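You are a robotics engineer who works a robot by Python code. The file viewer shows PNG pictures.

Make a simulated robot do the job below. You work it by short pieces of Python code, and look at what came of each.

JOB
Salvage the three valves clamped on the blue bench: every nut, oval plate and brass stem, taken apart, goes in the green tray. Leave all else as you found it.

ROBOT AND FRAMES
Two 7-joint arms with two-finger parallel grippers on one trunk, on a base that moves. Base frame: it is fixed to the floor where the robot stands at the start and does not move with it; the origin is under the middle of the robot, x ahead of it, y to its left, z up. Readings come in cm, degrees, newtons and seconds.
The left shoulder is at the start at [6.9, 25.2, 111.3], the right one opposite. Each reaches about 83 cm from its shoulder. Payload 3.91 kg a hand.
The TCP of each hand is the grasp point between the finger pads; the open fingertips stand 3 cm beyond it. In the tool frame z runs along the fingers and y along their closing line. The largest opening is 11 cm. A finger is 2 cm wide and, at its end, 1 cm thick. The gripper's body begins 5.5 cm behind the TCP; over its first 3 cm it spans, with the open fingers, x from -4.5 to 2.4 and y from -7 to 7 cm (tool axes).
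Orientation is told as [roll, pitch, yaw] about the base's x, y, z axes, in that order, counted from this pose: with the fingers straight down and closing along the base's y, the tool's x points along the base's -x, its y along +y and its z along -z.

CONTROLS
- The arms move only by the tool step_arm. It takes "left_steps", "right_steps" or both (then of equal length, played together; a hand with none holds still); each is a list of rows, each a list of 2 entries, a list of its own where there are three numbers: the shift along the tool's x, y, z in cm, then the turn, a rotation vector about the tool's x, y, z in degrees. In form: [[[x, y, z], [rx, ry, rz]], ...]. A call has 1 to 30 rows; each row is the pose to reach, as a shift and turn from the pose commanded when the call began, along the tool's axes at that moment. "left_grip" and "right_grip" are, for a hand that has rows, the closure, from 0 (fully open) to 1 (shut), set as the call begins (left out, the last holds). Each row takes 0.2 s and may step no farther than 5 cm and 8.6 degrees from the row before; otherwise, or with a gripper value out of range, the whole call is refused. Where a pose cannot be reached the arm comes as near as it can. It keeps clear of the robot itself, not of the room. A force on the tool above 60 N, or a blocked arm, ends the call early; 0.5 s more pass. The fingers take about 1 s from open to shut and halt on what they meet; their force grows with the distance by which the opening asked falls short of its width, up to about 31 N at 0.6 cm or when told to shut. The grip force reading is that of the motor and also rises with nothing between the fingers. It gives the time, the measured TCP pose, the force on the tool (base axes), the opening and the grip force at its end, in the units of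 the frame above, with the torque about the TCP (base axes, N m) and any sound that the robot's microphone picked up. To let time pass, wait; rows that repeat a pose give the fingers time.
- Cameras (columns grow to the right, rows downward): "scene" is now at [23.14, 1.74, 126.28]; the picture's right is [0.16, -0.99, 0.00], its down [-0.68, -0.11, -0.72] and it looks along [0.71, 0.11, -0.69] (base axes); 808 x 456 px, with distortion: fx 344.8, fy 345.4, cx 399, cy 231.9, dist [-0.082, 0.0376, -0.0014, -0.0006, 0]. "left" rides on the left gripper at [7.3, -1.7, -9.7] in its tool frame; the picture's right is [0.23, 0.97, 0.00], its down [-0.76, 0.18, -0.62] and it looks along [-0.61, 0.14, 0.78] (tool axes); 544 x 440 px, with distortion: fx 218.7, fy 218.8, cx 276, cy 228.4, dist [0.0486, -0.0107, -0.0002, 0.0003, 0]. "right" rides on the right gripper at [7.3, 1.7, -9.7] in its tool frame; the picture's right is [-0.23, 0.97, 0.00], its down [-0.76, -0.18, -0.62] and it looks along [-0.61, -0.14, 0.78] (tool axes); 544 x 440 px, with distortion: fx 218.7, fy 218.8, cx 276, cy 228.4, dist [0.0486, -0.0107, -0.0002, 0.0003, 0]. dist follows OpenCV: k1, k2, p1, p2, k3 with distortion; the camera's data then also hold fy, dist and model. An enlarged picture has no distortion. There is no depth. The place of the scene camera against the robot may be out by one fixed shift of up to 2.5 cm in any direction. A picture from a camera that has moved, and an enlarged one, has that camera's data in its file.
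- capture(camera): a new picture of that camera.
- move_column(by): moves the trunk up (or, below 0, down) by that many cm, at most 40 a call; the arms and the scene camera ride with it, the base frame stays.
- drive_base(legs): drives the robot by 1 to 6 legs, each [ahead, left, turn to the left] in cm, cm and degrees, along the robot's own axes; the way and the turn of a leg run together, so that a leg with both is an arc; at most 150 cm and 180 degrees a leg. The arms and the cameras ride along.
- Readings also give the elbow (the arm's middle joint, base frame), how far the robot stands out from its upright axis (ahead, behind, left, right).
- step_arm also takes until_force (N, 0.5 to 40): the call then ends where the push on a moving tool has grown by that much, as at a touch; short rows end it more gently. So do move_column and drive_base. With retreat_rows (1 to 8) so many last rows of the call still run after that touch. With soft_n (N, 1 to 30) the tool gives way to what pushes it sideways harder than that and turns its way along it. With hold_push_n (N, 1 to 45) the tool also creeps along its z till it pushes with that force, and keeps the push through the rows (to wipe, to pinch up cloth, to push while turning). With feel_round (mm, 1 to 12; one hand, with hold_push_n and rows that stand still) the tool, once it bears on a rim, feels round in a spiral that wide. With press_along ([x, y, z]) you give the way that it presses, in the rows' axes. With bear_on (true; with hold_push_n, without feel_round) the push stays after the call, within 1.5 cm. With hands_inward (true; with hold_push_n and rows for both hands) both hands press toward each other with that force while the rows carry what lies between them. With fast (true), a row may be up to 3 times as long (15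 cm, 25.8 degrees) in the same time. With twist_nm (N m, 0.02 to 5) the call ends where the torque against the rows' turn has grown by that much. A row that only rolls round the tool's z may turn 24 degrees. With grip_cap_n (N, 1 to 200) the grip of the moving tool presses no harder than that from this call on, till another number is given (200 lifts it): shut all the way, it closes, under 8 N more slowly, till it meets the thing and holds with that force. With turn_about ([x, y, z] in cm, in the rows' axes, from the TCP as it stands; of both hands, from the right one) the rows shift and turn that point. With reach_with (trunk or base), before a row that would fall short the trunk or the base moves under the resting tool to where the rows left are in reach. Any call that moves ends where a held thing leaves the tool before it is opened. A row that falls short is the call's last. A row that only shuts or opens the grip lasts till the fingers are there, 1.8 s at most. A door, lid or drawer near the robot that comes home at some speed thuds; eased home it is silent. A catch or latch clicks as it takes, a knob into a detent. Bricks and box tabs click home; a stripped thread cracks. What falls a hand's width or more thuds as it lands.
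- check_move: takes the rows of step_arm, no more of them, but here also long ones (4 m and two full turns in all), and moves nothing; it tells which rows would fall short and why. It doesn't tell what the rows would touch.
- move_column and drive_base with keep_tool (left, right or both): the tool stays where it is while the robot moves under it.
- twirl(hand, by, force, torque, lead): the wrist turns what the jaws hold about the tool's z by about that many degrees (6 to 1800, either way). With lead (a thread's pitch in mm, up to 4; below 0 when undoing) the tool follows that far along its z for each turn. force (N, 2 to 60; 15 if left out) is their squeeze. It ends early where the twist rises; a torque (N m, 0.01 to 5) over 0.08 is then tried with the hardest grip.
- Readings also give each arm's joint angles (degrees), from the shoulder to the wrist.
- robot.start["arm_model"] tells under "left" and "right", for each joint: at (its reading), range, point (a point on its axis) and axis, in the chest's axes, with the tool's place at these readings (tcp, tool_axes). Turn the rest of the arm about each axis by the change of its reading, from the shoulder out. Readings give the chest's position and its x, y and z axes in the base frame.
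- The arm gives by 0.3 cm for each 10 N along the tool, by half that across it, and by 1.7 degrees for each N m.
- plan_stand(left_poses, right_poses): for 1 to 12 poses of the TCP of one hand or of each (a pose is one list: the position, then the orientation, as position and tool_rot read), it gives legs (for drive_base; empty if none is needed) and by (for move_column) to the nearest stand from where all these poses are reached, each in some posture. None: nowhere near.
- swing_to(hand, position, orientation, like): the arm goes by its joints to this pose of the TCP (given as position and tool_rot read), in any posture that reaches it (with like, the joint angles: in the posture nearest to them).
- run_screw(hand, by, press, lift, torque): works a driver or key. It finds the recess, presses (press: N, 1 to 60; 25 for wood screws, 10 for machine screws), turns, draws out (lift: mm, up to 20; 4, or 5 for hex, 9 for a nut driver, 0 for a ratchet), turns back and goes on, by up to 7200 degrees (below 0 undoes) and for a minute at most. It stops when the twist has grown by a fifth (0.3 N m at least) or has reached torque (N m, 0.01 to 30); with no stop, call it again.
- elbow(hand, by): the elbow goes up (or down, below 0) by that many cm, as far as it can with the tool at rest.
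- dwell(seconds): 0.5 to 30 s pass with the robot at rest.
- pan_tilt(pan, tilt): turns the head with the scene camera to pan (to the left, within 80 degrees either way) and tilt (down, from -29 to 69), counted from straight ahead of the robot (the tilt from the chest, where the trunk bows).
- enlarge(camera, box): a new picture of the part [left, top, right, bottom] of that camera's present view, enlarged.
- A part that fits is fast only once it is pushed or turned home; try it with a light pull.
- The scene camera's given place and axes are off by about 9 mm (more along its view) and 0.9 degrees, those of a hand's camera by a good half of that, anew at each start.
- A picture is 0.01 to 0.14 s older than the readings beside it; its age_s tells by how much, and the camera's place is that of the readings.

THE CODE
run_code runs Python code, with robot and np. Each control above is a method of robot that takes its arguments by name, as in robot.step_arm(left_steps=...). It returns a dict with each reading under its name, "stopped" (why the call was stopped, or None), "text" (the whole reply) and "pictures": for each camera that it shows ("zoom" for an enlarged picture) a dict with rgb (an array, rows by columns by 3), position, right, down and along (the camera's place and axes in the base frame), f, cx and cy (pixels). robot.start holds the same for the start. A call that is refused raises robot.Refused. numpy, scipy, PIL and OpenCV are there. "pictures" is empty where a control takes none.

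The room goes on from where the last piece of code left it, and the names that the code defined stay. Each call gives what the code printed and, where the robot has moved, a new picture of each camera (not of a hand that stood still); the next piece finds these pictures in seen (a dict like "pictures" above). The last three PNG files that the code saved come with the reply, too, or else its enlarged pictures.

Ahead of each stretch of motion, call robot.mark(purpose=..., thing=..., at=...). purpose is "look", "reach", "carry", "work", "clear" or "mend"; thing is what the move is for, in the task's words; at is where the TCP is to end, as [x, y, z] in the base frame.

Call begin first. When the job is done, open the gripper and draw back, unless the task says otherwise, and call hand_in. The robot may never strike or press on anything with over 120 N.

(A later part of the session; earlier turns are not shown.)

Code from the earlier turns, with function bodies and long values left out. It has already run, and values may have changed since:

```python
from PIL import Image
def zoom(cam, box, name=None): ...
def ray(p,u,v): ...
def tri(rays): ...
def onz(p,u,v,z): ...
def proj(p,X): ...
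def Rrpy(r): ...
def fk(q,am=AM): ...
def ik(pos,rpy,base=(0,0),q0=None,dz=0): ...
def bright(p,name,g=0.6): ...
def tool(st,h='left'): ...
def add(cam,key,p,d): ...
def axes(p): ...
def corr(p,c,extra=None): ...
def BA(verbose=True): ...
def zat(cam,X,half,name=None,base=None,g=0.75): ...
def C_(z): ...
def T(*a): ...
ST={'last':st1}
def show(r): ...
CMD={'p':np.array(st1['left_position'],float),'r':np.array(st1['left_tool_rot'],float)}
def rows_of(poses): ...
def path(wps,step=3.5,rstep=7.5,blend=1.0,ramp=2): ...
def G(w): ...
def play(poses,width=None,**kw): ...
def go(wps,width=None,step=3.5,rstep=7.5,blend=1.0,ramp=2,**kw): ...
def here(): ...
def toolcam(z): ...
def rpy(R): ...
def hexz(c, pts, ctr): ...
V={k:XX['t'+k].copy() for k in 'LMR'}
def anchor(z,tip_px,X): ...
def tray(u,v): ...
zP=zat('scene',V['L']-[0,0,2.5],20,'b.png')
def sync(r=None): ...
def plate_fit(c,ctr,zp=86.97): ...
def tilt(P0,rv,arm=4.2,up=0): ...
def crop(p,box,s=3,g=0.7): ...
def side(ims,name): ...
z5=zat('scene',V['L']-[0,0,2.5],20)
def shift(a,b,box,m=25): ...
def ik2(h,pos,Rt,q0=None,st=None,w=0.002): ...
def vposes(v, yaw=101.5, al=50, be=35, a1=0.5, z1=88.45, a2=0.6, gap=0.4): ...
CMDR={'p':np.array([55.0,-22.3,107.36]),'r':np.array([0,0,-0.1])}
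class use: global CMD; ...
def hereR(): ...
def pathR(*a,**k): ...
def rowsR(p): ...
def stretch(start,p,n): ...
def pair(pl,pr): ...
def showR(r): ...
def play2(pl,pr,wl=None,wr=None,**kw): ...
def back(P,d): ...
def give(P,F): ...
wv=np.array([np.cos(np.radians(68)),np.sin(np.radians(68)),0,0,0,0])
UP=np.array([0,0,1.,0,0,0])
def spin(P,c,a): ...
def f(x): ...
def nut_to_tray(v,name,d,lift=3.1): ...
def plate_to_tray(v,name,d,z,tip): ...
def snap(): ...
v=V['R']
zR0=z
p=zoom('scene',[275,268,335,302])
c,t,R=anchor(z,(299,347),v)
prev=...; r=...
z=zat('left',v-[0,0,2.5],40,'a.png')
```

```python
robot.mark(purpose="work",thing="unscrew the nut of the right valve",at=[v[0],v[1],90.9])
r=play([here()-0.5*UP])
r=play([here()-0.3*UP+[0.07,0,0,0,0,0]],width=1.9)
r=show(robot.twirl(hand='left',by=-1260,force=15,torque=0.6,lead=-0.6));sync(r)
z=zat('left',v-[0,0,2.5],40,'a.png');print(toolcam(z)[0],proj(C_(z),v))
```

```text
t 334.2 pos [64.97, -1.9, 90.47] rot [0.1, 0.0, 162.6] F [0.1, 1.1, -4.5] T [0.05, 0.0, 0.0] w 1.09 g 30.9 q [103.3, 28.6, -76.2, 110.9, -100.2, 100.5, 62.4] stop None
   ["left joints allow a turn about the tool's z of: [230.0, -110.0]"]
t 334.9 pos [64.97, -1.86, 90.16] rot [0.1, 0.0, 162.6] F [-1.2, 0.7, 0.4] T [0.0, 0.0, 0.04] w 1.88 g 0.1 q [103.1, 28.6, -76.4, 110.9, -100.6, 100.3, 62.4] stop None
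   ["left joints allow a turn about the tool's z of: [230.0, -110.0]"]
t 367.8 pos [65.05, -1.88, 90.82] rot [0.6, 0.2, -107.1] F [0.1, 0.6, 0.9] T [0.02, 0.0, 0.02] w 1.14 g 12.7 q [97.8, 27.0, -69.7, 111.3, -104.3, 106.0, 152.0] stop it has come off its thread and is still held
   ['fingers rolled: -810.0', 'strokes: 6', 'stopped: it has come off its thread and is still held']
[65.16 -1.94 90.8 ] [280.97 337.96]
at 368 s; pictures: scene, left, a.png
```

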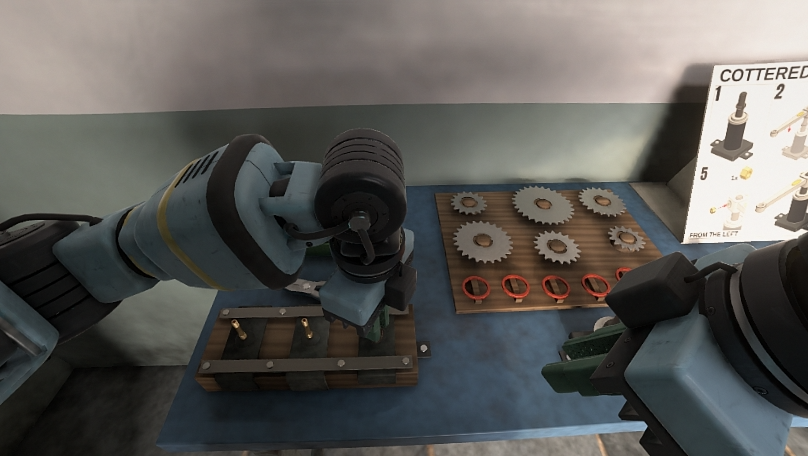

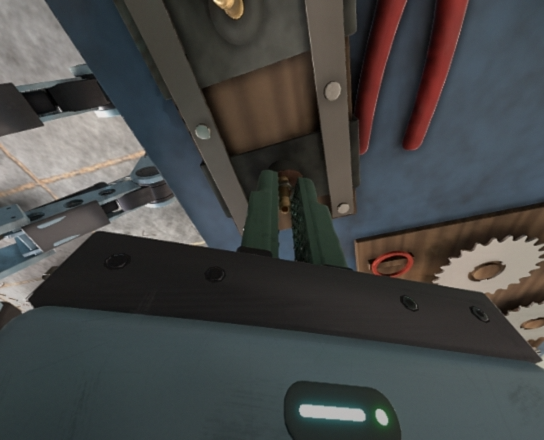

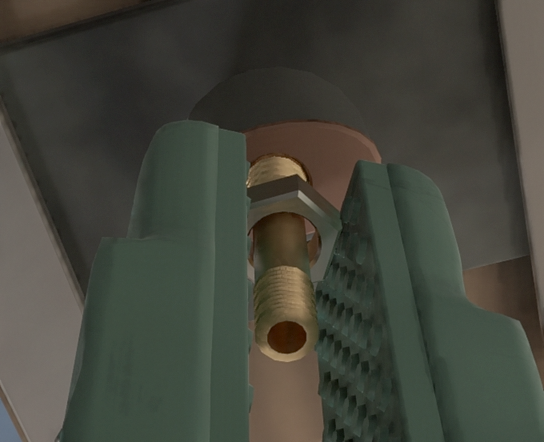

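```python
d=tray(1.0,-2.0)
robot.mark(purpose="carry",thing="nut of the right valve to the green tray",at=[d[0],d[1],85.75])
r=go([here()+3.3*UP],step=0.6,ramp=1,until_force=5)
if not r['stopped'] and r['left_width']>1.0:
    y0=here()[5];y1=176
    r=go([[v[0]+.8,v[1]+.5,96,0,0,y0-3],[d[0]-1,d[1]-.6,92.5,0,0,y1+8],[d[0],d[1],85.75,0,0,y1]],blend=3,ramp=3,rstep=8.2)
    zat('left',[d[0],d[1],82.5],90,'b.png')
    if not r['stopped']:
        robot.mark(purpose="clear",thing="nut in the green tray",at=[d[0],d[1],91])
        r=play([here()],width=3.3)
        robot.mark(purpose="reach",thing="oval plate of the right valve",at=[v[0],v[1],89.65])
        r=go([[d[0]-.6,d[1]-.4,92,0,0,y1-8],[v[0]+2,v[1]+1.3,96.5,0,0,106],[v[0],v[1],94,0,0,101.5]],width=3.5,blend=3,rstep=8.2)
        z=zat('left',v-[0,0,1.5],50,'a.png');print(toolcam(z)[0],rpy(toolcam(z)[1]),proj(C_(z),v),plate_fit(C_(z),v,86.92))
```

```text
t 369.6 pos [64.89, -1.94, 94.06] rot [0.6, 0.2, -107.0] F [0.5, 0.4, 0.1] T [0.0, -0.01, 0.03] w 1.11 g 30.5 q [109.7, 28.8, -77.7, 111.4, -94.9, 100.2, 154.4] stop None
   ["left joints allow a turn about the tool's z of: [320.0, -20.0]"]
t 372.8 pos [88.6, 13.98, 85.82] rot [-0.2, 0.1, 176.1] F [0.5, 0.4, 0.7] T [0.01, -0.02, -0.01] w 1.11 g 31.2 q [109.9, 19.9, -83.9, 42.1, -98.0, 86.0, 18.2] stop None
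   ["left joints allow a turn about the tool's z of: [190.0, -150.0]"]
t 373.6 pos [88.59, 13.97, 85.83] rot [-0.2, 0.1, 176.1] F [0.4, 0.6, 0.7] T [-0.02, 0.0, 0.01] w 3.33 g 0.2 q [109.9, 19.9, -83.9, 42.1, -98.0, 86.0, 18.2] stop None
   ["left joints allow a turn about the tool's z of: [190.0, -150.0]"]
t 376.6 pos [65.18, -2.0, 94.04] rot [-0.3, 0.1, 101.6] F [0.5, 0.5, 0.4] T [-0.04, 0.01, 0.02] w 3.6 g 0.1 q [114.2, 29.3, -82.8, 110.7, -91.9, 96.1, 2.7] stop None
   ["left joints allow a turn about the tool's z of: [170.0, -170.0]"]
[65.29 -2.06 94.03] [ -0.18  -0.   101.67] [275.1  261.45] (array([65.11, -2.01]), 1.5938888549804688, 2.6762945556640627, 10.653411865234375)
at 377 s; pictures: scene, left, b.png, a.png
```

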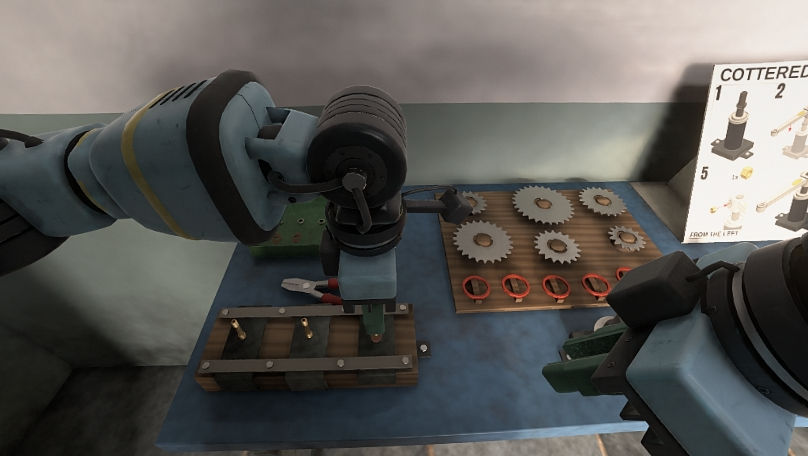

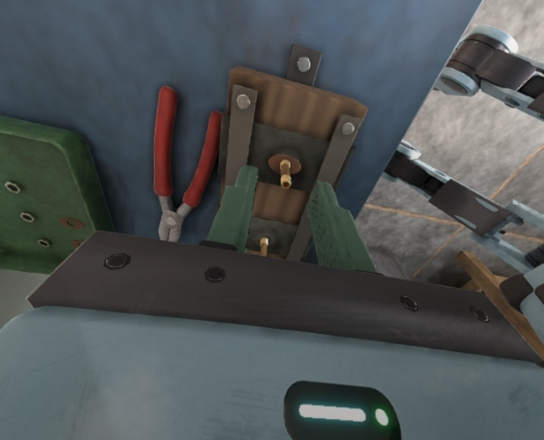

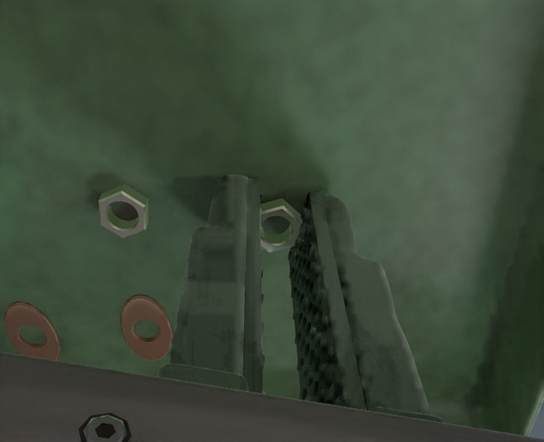

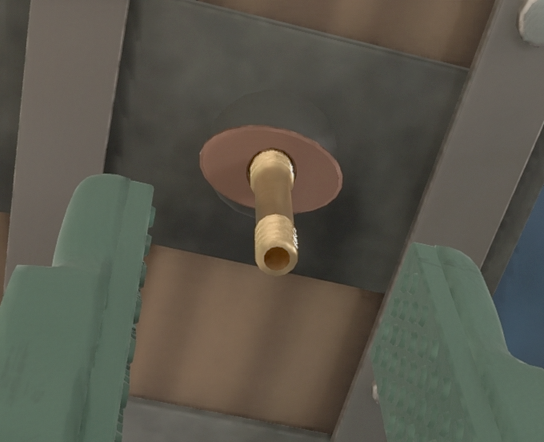

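```python
d=tray(-2.9,-1.6)
if plate_to_tray(v,'right',d,z,(277,258)):
    p=zoom('left',[370,130,544,300]);bright(p,'c.png',0.6)
    PL,PR=vposes(v,68,al=55,be=35,a1=0.47,z1=88.62,a2=0.6,gap=0.28);print(PL,PR)
    robot.mark(purpose="reach",thing="brass stem of the right valve, with both hands",at=PL[:3].tolist())
    pl,pr=pair(path([[d[0]-.5,d[1]-.3,93,0,3,100],back(PL,6)+3*UP,back(PL,2)],blend=2.5),pathR([back(PR,7),back(PR,2.5)],blend=2))
    ck=robot.check_move(left_steps=rows_of(pl),right_steps=rowsR(pr))['text'];print(ck,len(pl))
    if 'every row' in ck:
        r=play2(pl,pr,wl=2.0,wr=2.0)
        zl_=zat('left',v-[0,0,1],50,'a.png');zr_=zat('right',v-[0,0,0.5],50,'b.png')
        for z in (zl_,zr_): print(proj(C_(z),v))
```

```text
tcp [65.29 -2.   94.03]
t 378.0 pos [64.9, -1.97, 89.64] rot [-0.2, 0.0, 101.7] F [0.1, 0.2, -0.3] T [0.05, 0.03, 0.01] w 3.6 g 0.0 q [110.0, 29.7, -85.6, 111.1, -97.0, 92.8, 2.8] stop None
   ["left joints allow a turn about the tool's z of: [170.0, -170.0]"]
t 379.2 pos [64.93, -1.96, 89.64] rot [-0.3, 0.0, 101.7] F [2.6, 0.6, 0.6] T [0.0, -0.1, 0.04] w 2.57 g 9.0 q [110.0, 29.7, -85.7, 111.2, -97.1, 92.8, 2.8] stop None
   ["left joints allow a turn about the tool's z of: [170.0, -170.0]"]
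t 381.7 pos [64.8, -1.85, 94.0] rot [-0.3, 0.0, 101.7] F [0.1, -0.2, -0.7] T [-0.01, 0.0, -0.01] w 2.6 g 8.4 q [114.2, 29.5, -83.2, 111.4, -91.9, 95.8, 3.3] stop None
   ["left joints allow a turn about the tool's z of: [170.0, -170.0]"]
t 384.8 pos [84.45, 13.53, 85.66] rot [-0.3, 0.1, 101.6] F [-0.4, -0.1, -0.3] T [0.02, 0.0, -0.01] w 2.6 g 8.5 q [108.3, 29.3, -84.4, 62.5, -98.2, 86.4, -45.2] stop None
   ["left joints allow a turn about the tool's z of: [120.0, -220.0]"]
t 385.3 pos [84.59, 13.68, 85.61] rot [0.1, 0.1, 101.6] F [0.3, 0.4, -0.6] T [0.0, -0.03, -0.01] w 3.28 g 0.2 q [108.3, 29.2, -84.4, 62.2, -98.0, 86.6, -45.5] stop None
   ["left joints allow a turn about the tool's z of: [120.0, -220.0]"]
[66.06  0.44 89.52  0.   55.   68.  ] [ 64.37  -3.73  91.53   0.   -35.    68.  ]
every row is in reach 15
t 388.8 pos [66.36, 2.05, 90.86] rot [-0.3, 54.8, 68.0] F [-0.2, -0.4, -1.2] T [-0.02, 0.02, -0.02] w 2.01 g 0.0 q [88.2, 47.3, -65.6, 98.7, -58.5, 72.5, -72.0] stop None
   ["left joints allow a turn about the tool's z of: [100.0, -290.0]", "right joints allow a turn about the tool's z of: [360.0, -110.0]"]
   R pos [63.89, -5.04, 93.44] rot [-0.1, -35.1, 68.3] F [0.2, -0.2, 0.2] T [0.01, 0.0, -0.01] w 2.02 g 0.2 q [110.7, 22.1, -86.9, 116.0, -112.5, 61.9, -151.2]
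[288.46 179.16]
[275.12 246.86]
at 389 s; pictures: scene, right, left, c.png, a.png, b.png
```

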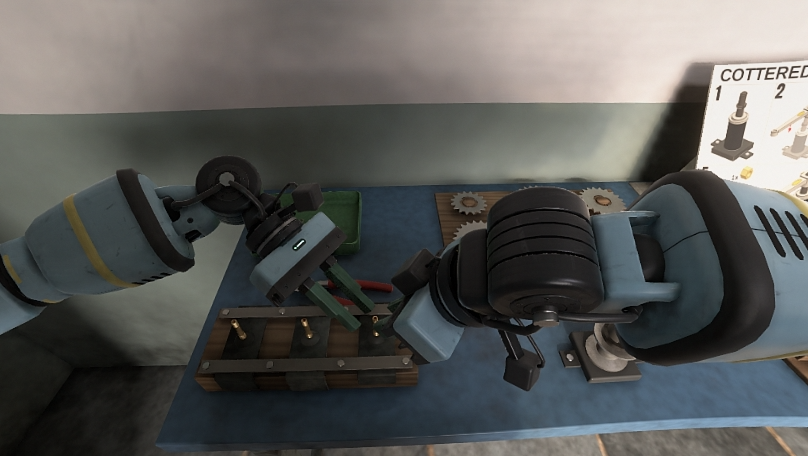

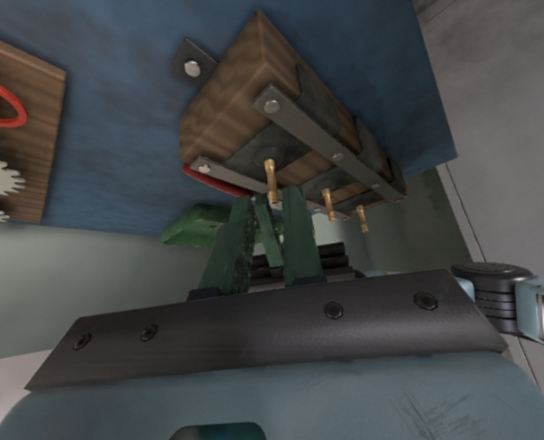

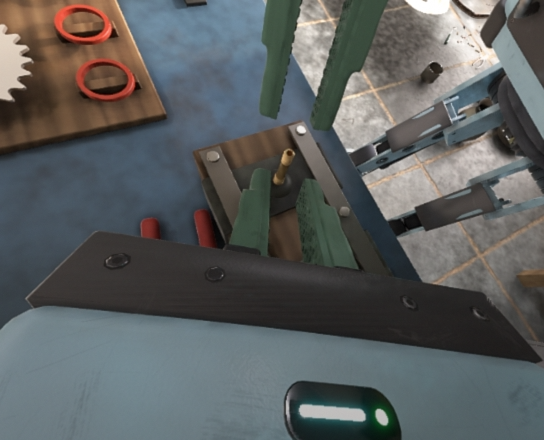

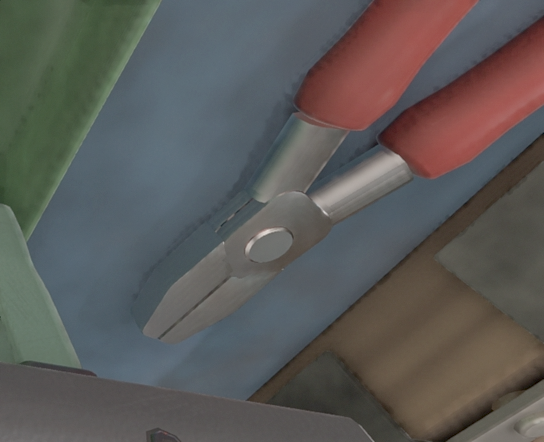

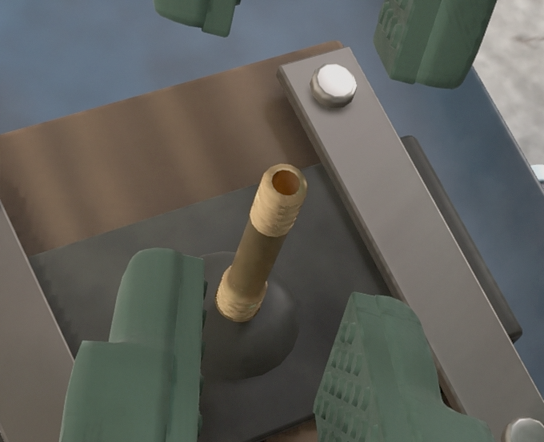

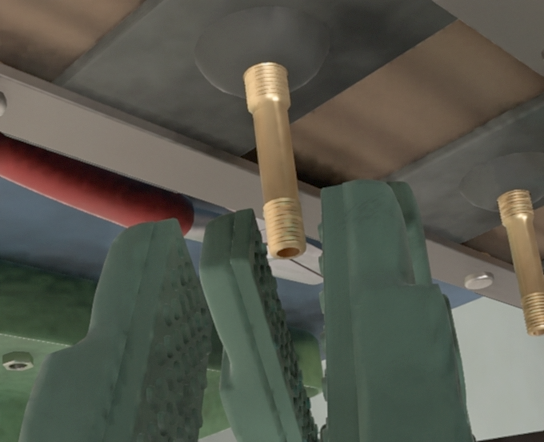

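```python
c,t,R=anchor(zl_,(286,182),v);print(t,here())
CMD['p']=np.r_[0.6*t[:2]+0.4*np.array(r['left_position'][:2]),(t[2]+r['left_position'][2])/2]
RR=Rrpy(PR[3:]);CMDR['p']=CMDR['p']-0.13*RR[:,1]-[0,0,0.1]
pl,pr=pair(path([PL],step=.5,ramp=1),pathR([PR],step=.5,ramp=1))
r=play2(pl,pr,until_force=10)
def twopull(steps=(0.35,0.2,0.15,0.12,0.12,0.12,0.12,0.12),kr=1.3):
    r=ST['last'];best=0;n=0
    for k,dz in enumerate(steps):
        sl=np.clip(np.array(r['left_contact_force'])@wv[:3]*0.015,-.08,.08);sr=np.clip(np.array(r['right_contact_force'])@wv[:3]*0.015,-.08,.08)
        dr=dz*kr if r['right_contact_force'][2]>-14.5 else dz*0.6
        r=play2([here()+dz*(UP+0.12*wv)+sl*wv],[hereR()+dr*(UP-0.12*wv)+sr*wv])
        F=-(r['left_contact_force'][2]+r['right_contact_force'][2]);print('   TOTAL',round(F,1))
        n=n+1 if F<best+0.7 else 0;best=max(best,F)
        if r['stopped'] or F<best-8 or n>=2: break
    return r
if not r['stopped']:
    r=play2([here()],[hereR()],wl=0,wr=0)
    robot.mark(purpose="work",thing="pull the brass stem of the right valve out with both hands",at=(PL[:3]+[0,0,2.5]).tolist())
    r=twopull()
zl_=zat('left',v-[0,0,1],50,'a.png');zr_=zat('right',v-[0,0,1.5],40,'b.png');zs_=zat('scene',v-[0,0,1.5],25,'c.png')
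```

```text
[66.47  1.96 90.63] [66.67  1.96 90.67  0.   55.   68.  ]
t 390.3 pos [66.08, 0.47, 89.43] rot [-0.3, 54.8, 68.0] F [-0.6, -0.1, -0.5] T [0.04, 0.01, -0.02] w 2.01 g 0.1 q [87.2, 45.7, -66.5, 98.8, -60.2, 70.6, -71.4] stop None
   ["left joints allow a turn about the tool's z of: [100.0, -290.0]", "right joints allow a turn about the tool's z of: [330.0, -110.0]"]
   R pos [64.36, -3.79, 91.75] rot [-0.1, -35.1, 68.3] F [0.4, -0.3, 0.4] T [0.0, -0.03, 0.03] w 2.02 g 0.1 q [108.9, 19.9, -88.3, 113.2, -115.0, 60.6, -151.3]
t 391.1 pos [65.99, 0.7, 89.44] rot [0.2, 55.0, 68.3] F [-3.4, 2.4, -0.1] T [-0.01, 0.05, -0.06] w 0.47 g 31.1 q [87.1, 45.6, -66.5, 98.6, -59.9, 70.9, -71.4] stop None
   ["left joints allow a turn about the tool's z of: [100.0, -290.0]", "right joints allow a turn about the tool's z of: [330.0, -110.0]"]
   R pos [64.33, -3.77, 91.76] rot [0.0, -35.1, 68.3] F [-0.4, -1.2, 1.1] T [-0.01, 0.1, -0.01] w 0.45 g 31.2 q [108.9, 19.9, -88.3, 113.2, -114.9, 60.6, -151.3]
t 391.5 pos [66.0, 0.69, 89.44] rot [0.5, 54.8, 68.6] F [-3.4, 2.7, -5.0] T [0.07, -0.01, -0.07] w 0.47 g 31.1 q [87.3, 45.6, -66.5, 98.8, -60.1, 71.0, -71.1] stop None
   ["left joints allow a turn about the tool's z of: [100.0, -290.0]", "right joints allow a turn about the tool's z of: [330.0, -110.0]"]
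   R pos [64.35, -3.77, 91.77] rot [0.0, -34.7, 68.3] F [1.0, 0.5, -8.6] T [-0.08, 0.12, 0.03] w 0.45 g 31.2 q [109.1, 19.8, -88.2, 113.1, -114.4, 60.9, -151.5]
   TOTAL 13.6
t 392.1 pos [66.0, 0.69, 89.47] rot [0.7, 54.4, 68.7] F [-2.6, 0.4, -11.9] T [0.24, -0.11, -0.02] w 0.47 g 31.3 q [87.4, 45.7, -66.6, 99.1, -60.4, 71.0, -70.7] stop None
   ["left joints allow a turn about the tool's z of: [100.0, -290.0]", "right joints allow a turn about the tool's z of: [330.0, -110.0]"]
   R pos [64.23, -3.81, 91.74] rot [0.2, -34.1, 68.3] F [-2.4, -0.6, -14.5] T [-0.27, 0.22, 0.08] w 0.45 g 31.3 q [109.4, 19.4, -88.2, 112.7, -113.6, 61.4, -151.8]
   TOTAL 26.4
t 392.6 pos [66.01, 0.68, 89.48] rot [0.9, 54.1, 68.8] F [-3.1, 0.8, -15.3] T [0.36, -0.1, -0.05] w 0.47 g 31.2 q [87.6, 45.6, -66.7, 99.1, -60.6, 71.1, -70.3] stop None
   ["left joints allow a turn about the tool's z of: [100.0, -290.0]", "right joints allow a turn about the tool's z of: [330.0, -110.0]"]
   R pos [64.24, -3.82, 91.79] rot [0.2, -34.1, 68.3] F [-3.1, -0.5, -14.9] T [-0.27, 0.22, 0.1] w 0.45 g 31.4 q [109.4, 19.5, -88.1, 112.8, -113.5, 61.3, -151.9]
   TOTAL 30.2
t 392.9 pos [66.0, 0.68, 89.49] rot [0.8, 54.1, 68.8] F [-2.4, -1.1, -18.0] T [0.42, -0.12, -0.03] w 0.47 g 31.4 q [87.6, 45.7, -66.7, 99.2, -60.7, 71.1, -70.3] stop None
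   ["left joints allow a turn about the tool's z of: [110.0, -290.0]", "right joints allow a turn about the tool's z of: [330.0, -110.0]"]
   R pos [64.29, -3.8, 91.99] rot [0.2, -34.4, 68.4] F [-2.0, 1.7, -15.2] T [-0.2, 0.24, 0.13] w 0.45 g 31.1 q [109.4, 19.6, -88.0, 112.9, -113.5, 61.3, -151.8]
   TOTAL 33.2
t 393.4 pos [66.01, 0.45, 89.55] rot [1.0, 53.9, 68.9] F [-3.3, 1.4, -17.9] T [0.47, -0.14, -0.05] w 0.47 g 30.9 q [87.8, 45.7, -66.7, 99.3, -60.8, 71.2, -70.0] stop None
   ["left joints allow a turn about the tool's z of: [110.0, -290.0]", "right joints allow a turn about the tool's z of: [330.0, -110.0]"]
   R pos [64.36, -3.75, 92.02] rot [0.2, -34.4, 68.4] F [-2.4, 0.4, -14.9] T [-0.25, 0.22, 0.08] w 0.45 g 31.2 q [109.6, 19.6, -88.0, 113.0, -113.4, 61.4, -151.8]
   TOTAL 32.8
t 394.1 pos [66.09, 0.52, 89.86] rot [0.6, 54.0, 68.8] F [-1.4, 0.8, -18.6] T [0.47, -0.16, 0.01] w 0.44 g 30.8 q [87.9, 45.8, -66.5, 99.6, -60.7, 71.1, -69.8] stop None
   ["left joints allow a turn about the tool's z of: [110.0, -290.0]", "right joints allow a turn about the tool's z of: [330.0, -110.0]"]
   R pos [64.21, -3.77, 92.19] rot [0.1, -34.4, 68.4] F [-3.3, 1.7, -15.0] T [-0.26, 0.18, 0.12] w 0.44 g 31.1 q [109.7, 19.6, -87.8, 113.0, -113.2, 61.5, -151.8]
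   TOTAL 33.6
at 394 s; pictures: scene, right, left, a.png, b.png, c.png
```

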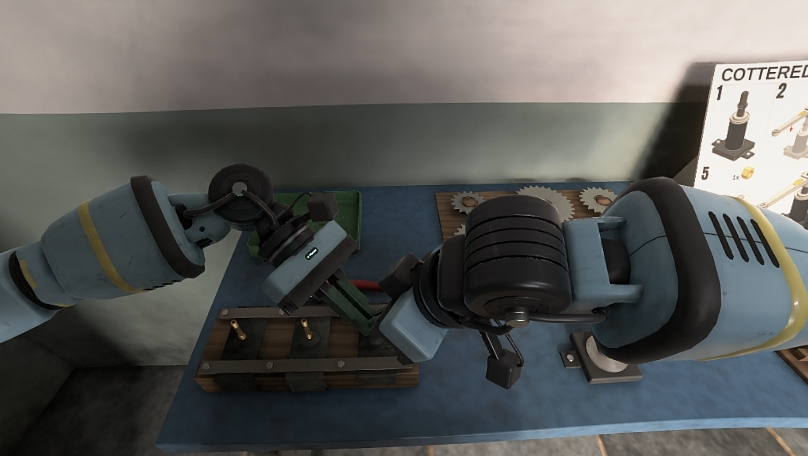

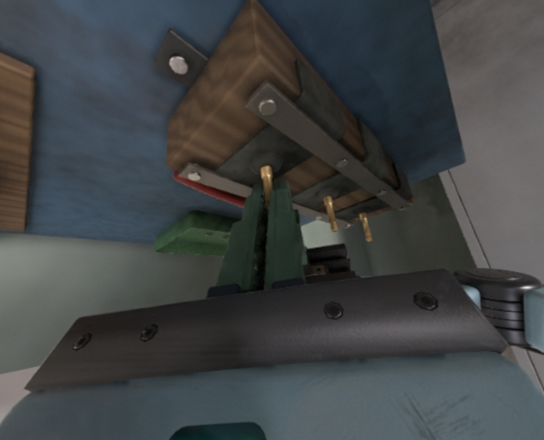

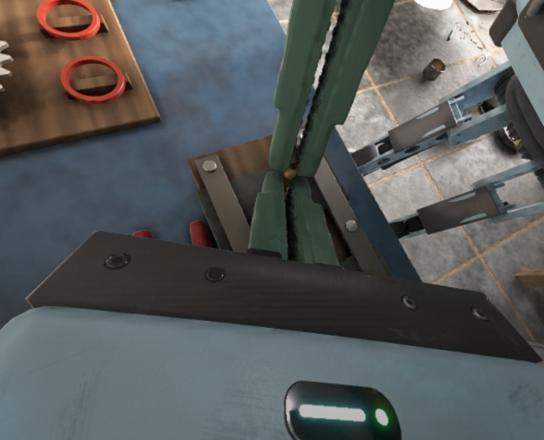

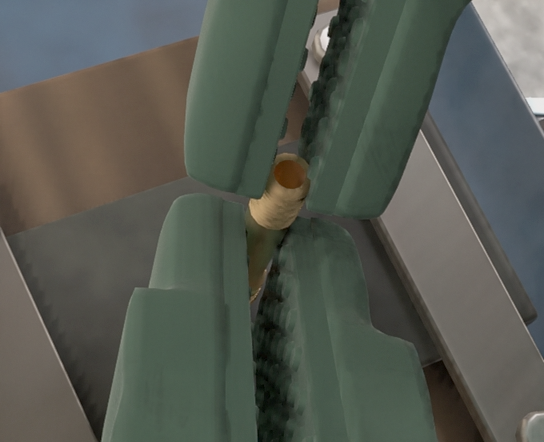

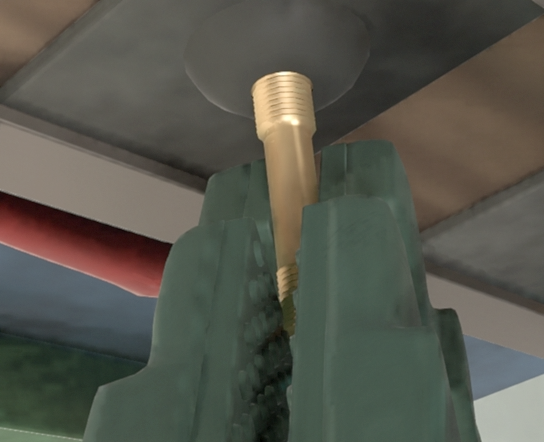

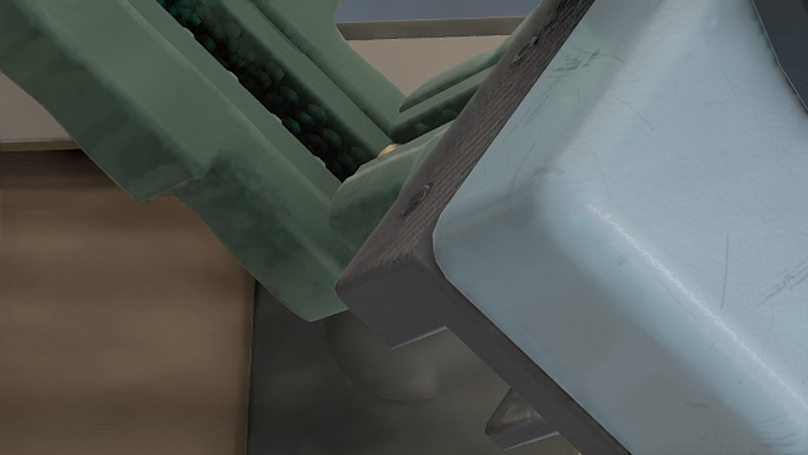

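```python
robot.mark(purpose="work",thing="lever the brass stem of the right valve out of the rubber",at=(PL[:3]+[0,0,2.5]).tolist())
yv=np.r_[Rrpy(here()[3:])[:,1],0,0,0]
L1,R1=here(),hereR();prev=0
for s in (0.7,1.2,1.6,1.9,2.2,2.5):
    r=play2([L1-s*yv],[R1-s*yv])
    Ft=np.array(r['left_contact_force'])+r['right_contact_force'];S=Ft@yv[:3];print('   total',Ft,S)
    if r['stopped'] or S<prev-5 or S>66 or max(r['left_width'],r['right_width'])>0.8: break
    prev=S
zl_=zat('left',v-[0,0,1],50,'a.png');zr_=zat('right',v-[0,0,1.5],40,'b.png')
```

```text
t 394.5 pos [66.11, 0.57, 89.94] rot [1.4, 54.0, 68.5] F [-12.6, 7.1, -19.2] T [0.55, 0.03, -0.38] w 0.44 g 30.9 q [88.4, 44.7, -66.6, 97.9, -60.3, 72.6, -70.3] stop None
   ["left joints allow a turn about the tool's z of: [110.0, -290.0]", "right joints allow a turn about the tool's z of: [340.0, -110.0]"]
   R pos [64.45, -3.91, 92.28] rot [0.6, -34.2, 68.7] F [-10.0, 0.3, -13.2] T [-0.25, 0.28, 0.23] w 0.45 g 31.2 q [109.7, 19.9, -87.7, 112.2, -112.0, 61.0, -153.5]
   total [-22.6   7.4 -32.4] 23.726443904487148
t 395.9 pos [66.27, 0.42, 90.15] rot [2.3, 54.1, 67.6] F [-8.2, 7.3, -5.5] T [0.19, 0.05, -0.2] w 0.45 g 30.9 q [88.8, 44.0, -66.6, 97.0, -59.6, 74.5, -71.1] stop stopped in row 1 (right hand): the held thing left the tool; the commanded pose is now the measured one
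   ["left joints allow a turn about the tool's z of: [100.0, -290.0]", "right joints allow a turn about the tool's z of: [350.0, -20.0]", 'stopped in row 1 (right hand): the held thing left the tool; the commanded pose is now the measured one']
   R pos [65.48, -4.23, 92.54] rot [-0.3, -35.2, 68.2] F [-0.6, -0.3, 0.2] T [-0.03, 0.04, 0.03] w 0.0 g 24.2 q [109.8, 20.6, -87.3, 111.9, -112.6, 60.5, -153.5]
   total [-8.8  7.  -5.3] 10.781464074099112
at 396 s; pictures: scene, right, left, a.png, b.png
```

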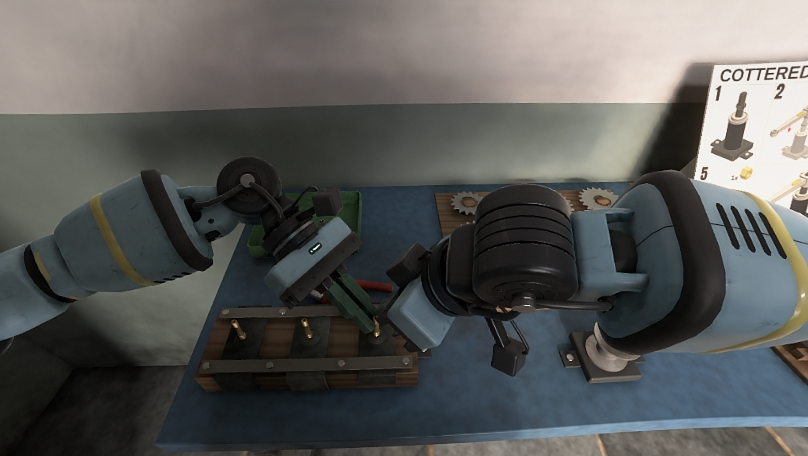

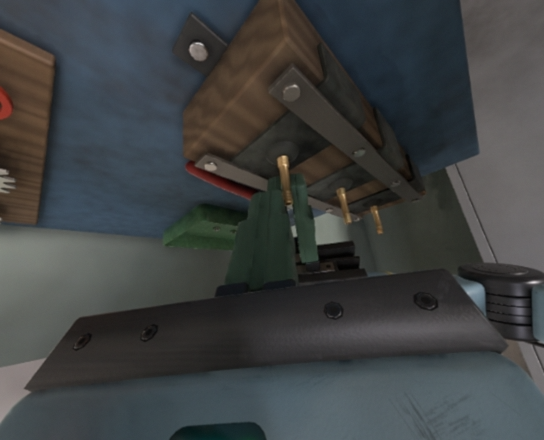

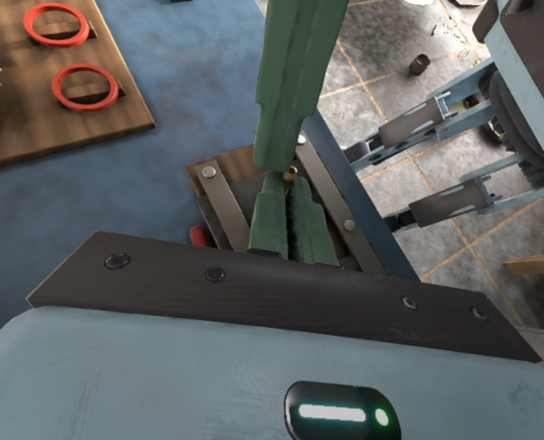

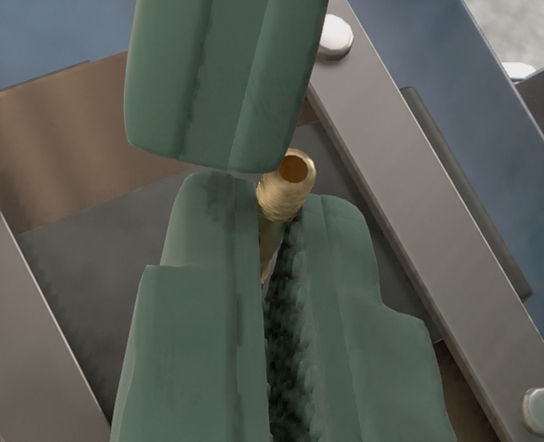

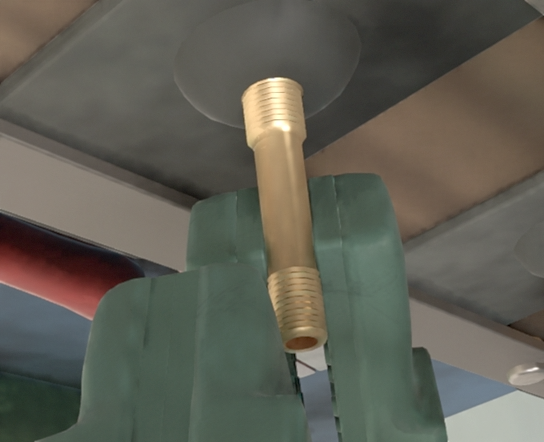

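```python
robot.mark(purpose="mend",thing="grip the brass stem of the right valve more fully",at=PL[:3].tolist())
r=play2([here()+0.3*yv-0.1*UP]*2,[back(hereR(),2)+0.5*UP,back(PR,6)],wr=2.0)
PL3,_=vposes(v,68,al=55,a1=1.0,z1=89.45)
r=play([here()],width=1.6);sync(r)
r=go([PL3],step=0.4,ramp=0)
r=play([here()],width=0)
robot.mark(purpose="work",thing="lever the brass stem of the right valve out of the rubber",at=(PL3[:3]+[0,0,2.5]).tolist())
L1=here();prev=0
for s in (0.8,1.3,1.7,2.0,2.3,2.6,2.9,3.2):
    r=play([L1-s*yv+0.15*UP])
    Ft=np.array(r['left_contact_force']);S=Ft@yv[:3];print('   side',round(S,1))
    if r['stopped'] or S<prev-5 or S>49 or r['left_width']>0.8: break
    prev=S
zl_=zat('left',v-[0,0,1],50,'a.png');zr_=zat('right',v-[0,0,1.5],35,'b.png')
```

```text
t 396.7 pos [66.14, 0.47, 90.14] rot [1.5, 54.2, 67.5] F [-3.8, 2.5, -3.5] T [0.08, -0.04, -0.11] w 0.45 g 30.9 q [88.6, 44.4, -66.4, 97.6, -59.7, 73.8, -71.1] stop None
   ["left joints allow a turn about the tool's z of: [100.0, -290.0]", "right joints allow a turn about the tool's z of: [350.0, -20.0]"]
   R pos [62.82, -6.98, 96.56] rot [-0.4, -35.2, 68.2] F [-0.1, -0.2, -0.5] T [-0.02, 0.04, 0.0] w 1.98 g 0.0 q [113.2, 25.5, -84.2, 120.5, -109.2, 64.3, -150.2]
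t 397.9 pos [66.2, 0.44, 90.24] rot [1.2, 54.2, 67.1] F [-0.9, -0.3, 0.0] T [-0.02, 0.0, 0.02] w 1.56 g 0.1 q [88.6, 44.4, -66.3, 97.6, -59.8, 73.8, -71.1] stop None
   ["left joints allow a turn about the tool's z of: [110.0, -290.0]"]
t 398.8 pos [65.77, -0.0, 90.0] rot [1.3, 55.2, 69.2] F [0.4, -0.4, 0.3] T [-0.02, -0.01, 0.0] w 1.56 g 0.1 q [87.4, 45.1, -66.0, 99.4, -60.0, 71.0, -69.7] stop None
   ["left joints allow a turn about the tool's z of: [110.0, -290.0]"]
t 399.3 pos [65.77, -0.09, 89.99] rot [1.2, 55.2, 69.1] F [-0.9, 0.0, 0.5] T [-0.02, -0.03, 0.0] w 0.46 g 31.8 q [87.3, 45.0, -66.0, 99.4, -60.1, 70.9, -69.6] stop None
   ["left joints allow a turn about the tool's z of: [110.0, -290.0]"]
t 399.9 pos [65.72, -0.15, 90.09] rot [2.6, 55.2, 69.4] F [-13.9, 6.2, -0.2] T [0.05, 0.26, -0.17] w 0.47 g 30.8 q [87.7, 44.0, -66.2, 97.9, -59.7, 72.4, -69.8] stop None
   ["left joints allow a turn about the tool's z of: [110.0, -290.0]"]
   side 15.2
t 400.3 pos [65.96, -0.16, 90.05] rot [3.5, 55.0, 69.6] F [-22.1, 9.9, -2.5] T [0.21, 0.38, -0.39] w 0.46 g 30.7 q [88.1, 43.4, -66.3, 97.1, -59.6, 73.3, -69.8] stop None
   ["left joints allow a turn about the tool's z of: [110.0, -290.0]"]
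   side 24.2
t 400.7 pos [65.98, -0.23, 90.06] rot [4.4, 55.1, 69.6] F [-33.0, 17.1, -0.3] T [0.33, 0.63, -0.66] w 0.46 g 30.9 q [88.4, 42.6, -66.5, 96.0, -59.3, 74.4, -70.0] stop None
   ["left joints allow a turn about the tool's z of: [110.0, -290.0]"]
   side 37.0
t 401.3 pos [66.01, -0.26, 90.06] rot [4.9, 54.7, 69.7] F [-37.6, 19.1, -0.2] T [0.34, 0.72, -0.75] w 0.47 g 31.2 q [88.6, 42.3, -66.6, 95.6, -59.3, 75.0, -70.0] stop None
   ["left joints allow a turn about the tool's z of: [110.0, -290.0]"]
   side 42.0
t 401.8 pos [66.11, -0.4, 89.94] rot [5.4, 54.7, 69.8] F [-42.4, 20.0, 0.4] T [0.31, 0.84, -0.82] w 0.48 g 31.0 q [88.8, 41.9, -66.7, 94.9, -59.2, 75.6, -70.1] stop None
   ["left joints allow a turn about the tool's z of: [100.0, -290.0]"]
   side 46.8
t 402.2 pos [66.15, -0.41, 89.93] rot [5.7, 54.9, 69.7] F [-47.9, 21.1, 2.0] T [0.27, 0.95, -0.93] w 0.49 g 30.8 q [88.8, 41.6, -66.7, 94.3, -58.9, 76.1, -70.5] stop None
   ["left joints allow a turn about the tool's z of: [100.0, -290.0]"]
   side 52.3
at 402 s; pictures: scene, right, left, a.png, b.png
```

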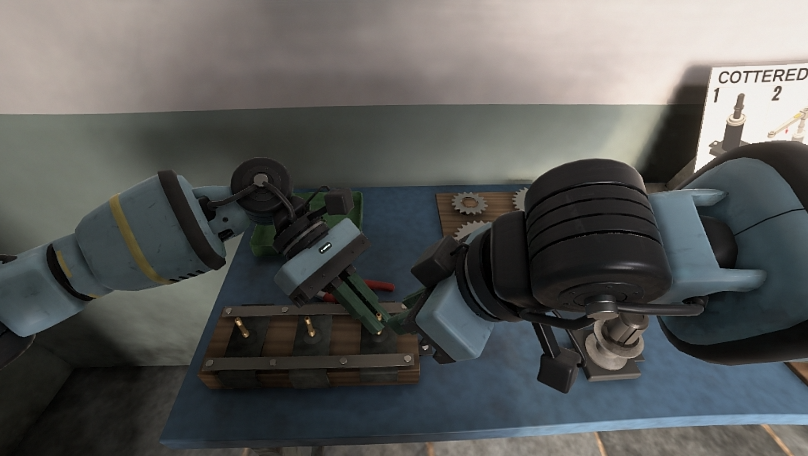

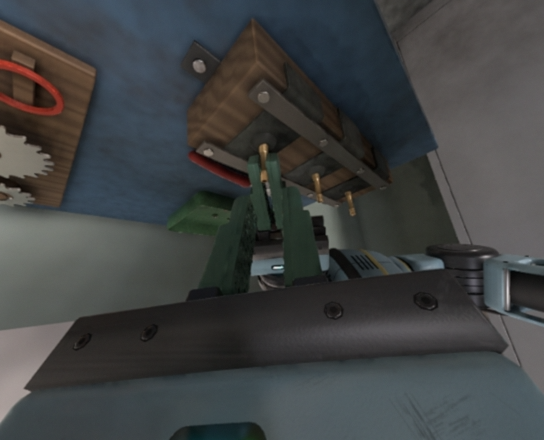

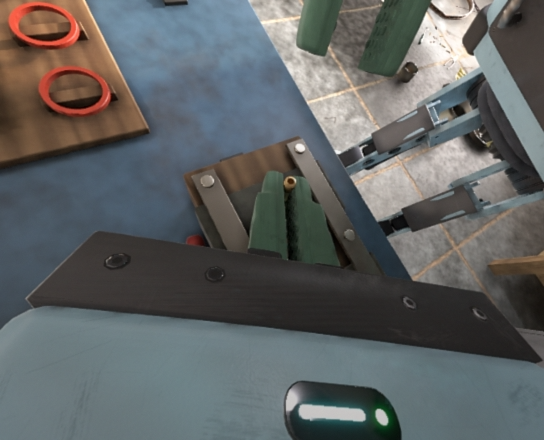

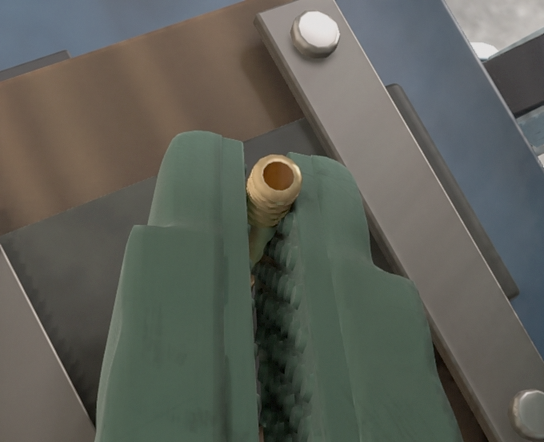

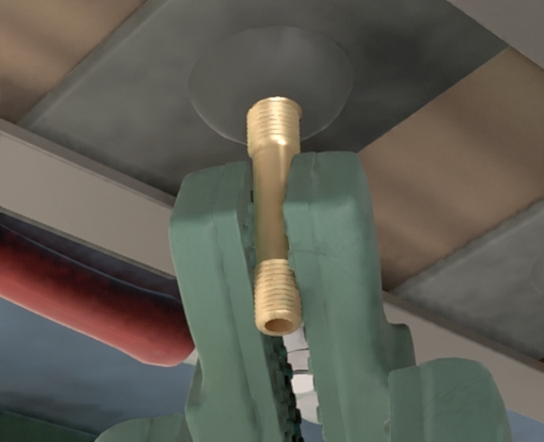

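```python
for s,u in ((2.2,0.6),(2.2,1.0),(2.1,1.3)):
    r=play([L1-s*yv+u*UP])
    if r['stopped']: break
r=play([L1-1.2*yv+1.3*UP,L1+1.3*UP])
r=play([L1+1.55*UP])
zr_=zat('right',v-[0,0,1.5],35,'b.png')
```

```text
t 402.7 pos [66.11, -0.42, 89.95] rot [5.5, 54.5, 70.0] F [-42.8, 19.4, -8.3] T [0.41, 0.75, -0.83] w 0.48 g 31.0 q [88.9, 42.1, -66.7, 95.4, -59.4, 75.5, -69.7] stop None
   ["left joints allow a turn about the tool's z of: [110.0, -290.0]"]
t 403.2 pos [66.09, -0.43, 89.96] rot [5.5, 54.3, 70.1] F [-41.2, 18.3, -16.3] T [0.43, 0.66, -0.81] w 0.49 g 30.9 q [89.0, 42.1, -66.7, 95.7, -59.7, 75.4, -69.3] stop None
   ["left joints allow a turn about the tool's z of: [110.0, -290.0]"]
t 403.5 pos [65.99, -0.28, 90.05] rot [5.6, 53.7, 70.2] F [-40.4, 17.8, -21.9] T [0.6, 0.59, -0.81] w 0.52 g 30.9 q [89.2, 42.2, -66.8, 95.8, -59.9, 75.4, -68.9] stop None
   ["left joints allow a turn about the tool's z of: [110.0, -290.0]"]
t 404.4 pos [65.75, -0.15, 90.66] rot [1.3, 53.8, 69.2] F [-1.0, 1.0, -24.3] T [0.42, -0.22, -0.01] w 0.53 g 31.1 q [88.1, 45.2, -65.7, 100.7, -61.4, 71.4, -67.3] stop None
   ["left joints allow a turn about the tool's z of: [110.0, -290.0]"]
t 405.0 pos [65.74, -0.14, 91.77] rot [1.0, 54.2, 69.0] F [-4.6, 0.5, -15.0] T [0.38, -0.08, -0.05] w 0.56 g 31.3 q [88.9, 45.3, -65.1, 100.9, -60.4, 71.9, -66.9] stop None
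   ["left joints allow a turn about the tool's z of: [110.0, -290.0]"]
at 405 s; pictures: scene, right, left, b.png
```

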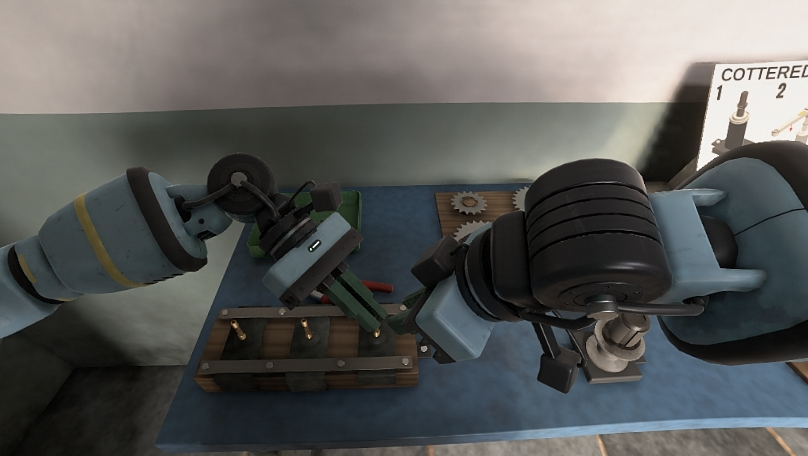

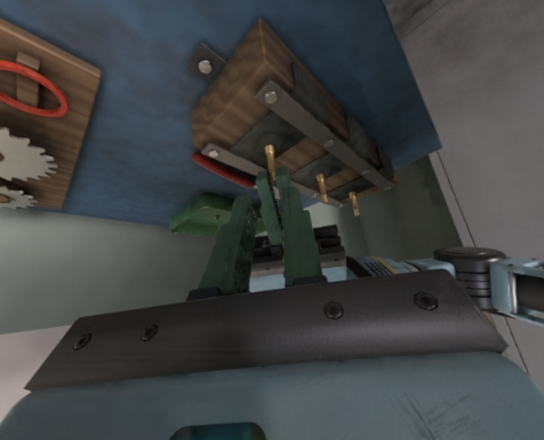

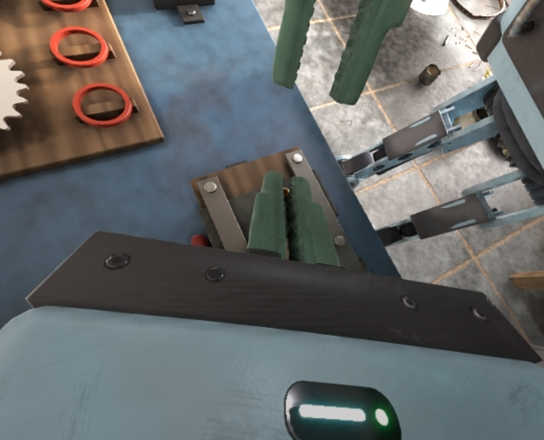

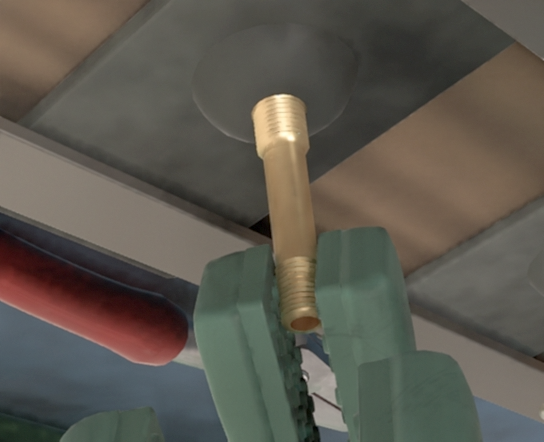

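```python
z6=zat('scene',V['L']-[0,0,2.5],20)
print('tip',shift(z5,z6,(295,78,395,180),40),'bolt',shift(z5,z6,(155,15,290,85),40),'foot',shift(z5,z6,(380,230,480,310),40))
side([crop(z5,(280,70,580,410),2),crop(z6,(280,70,580,410),2)],'a.png')
a=zat('right',V['L']-[0,0,2],14);b=zat('right',V['M']-[0,0,2],19)
side([crop(a,(120,0,420,442),2),crop(b,(120,0,420,442),2)],'b.png')
```

```text
tip [-0.28  0.55  0.97] bolt [-0.59  0.05  0.99] foot [-0.64 -0.31  0.98]
at 405 s; pictures: a.png, b.png
```

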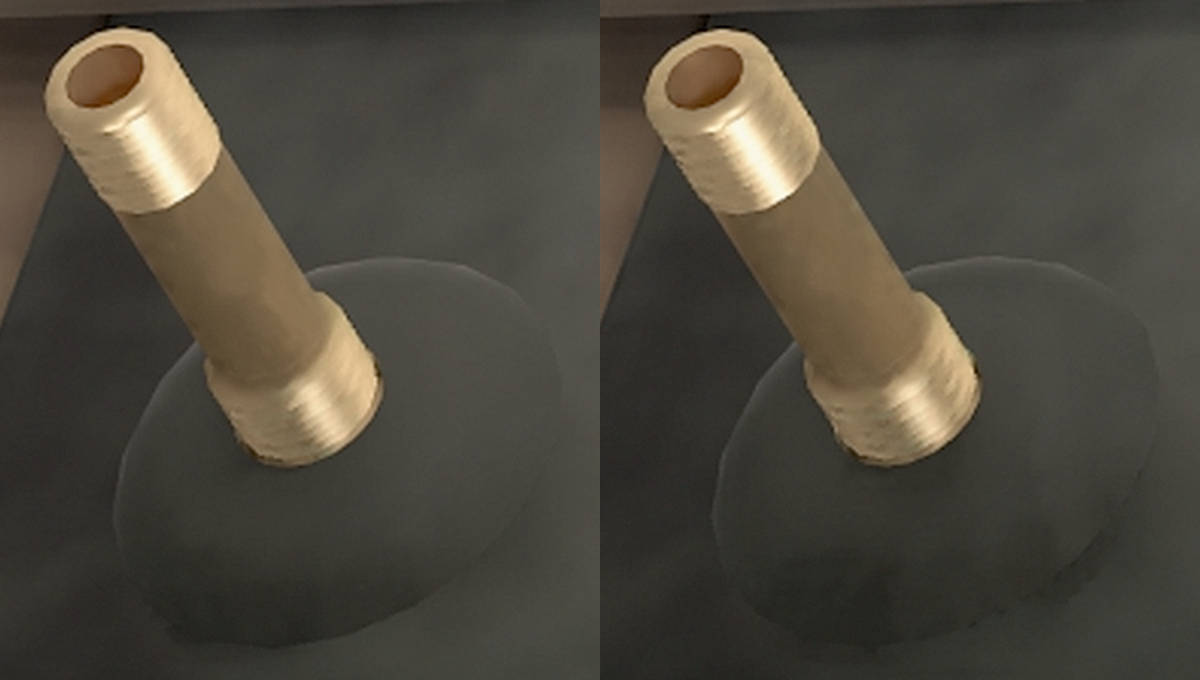

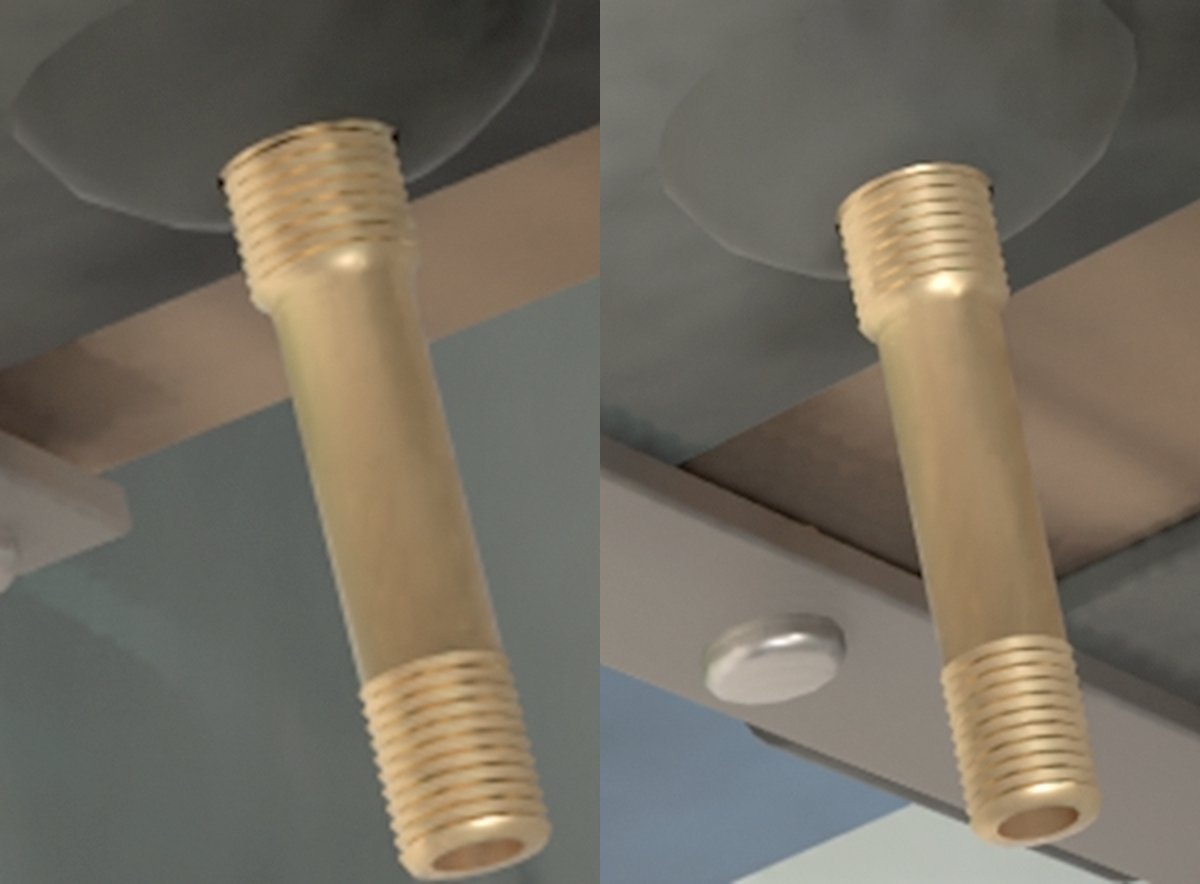

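```python
def avgzoom(cam,X,half,n=3):
    zs=[zat(cam,X,half) for _ in range(n)];z=dict(zs[0]);z['rgb']=np.mean([q['rgb'] for q in zs],axis=0).astype(np.uint8);return z
def hp(p,box,s=5):
    g=p['rgb'].astype(np.float32)[box[1]:box[3],box[0]:box[2]]
    g=np.clip((g[...,0]-70)*3.0,0,255).astype(np.uint8)
    return Image.fromarray(g).resize((g.shape[1]*s,g.shape[0]*s),Image.BICUBIC).convert('RGB')
side([hp(q,(335,140,455,275),4) for q in (zP,z5,z6)],'a.png')
side([crop(q,(295,75,400,185),5,1.0) for q in (zP,z5,z6)],'b.png')
```

```text
at 405 s; pictures: a.png, b.png
```

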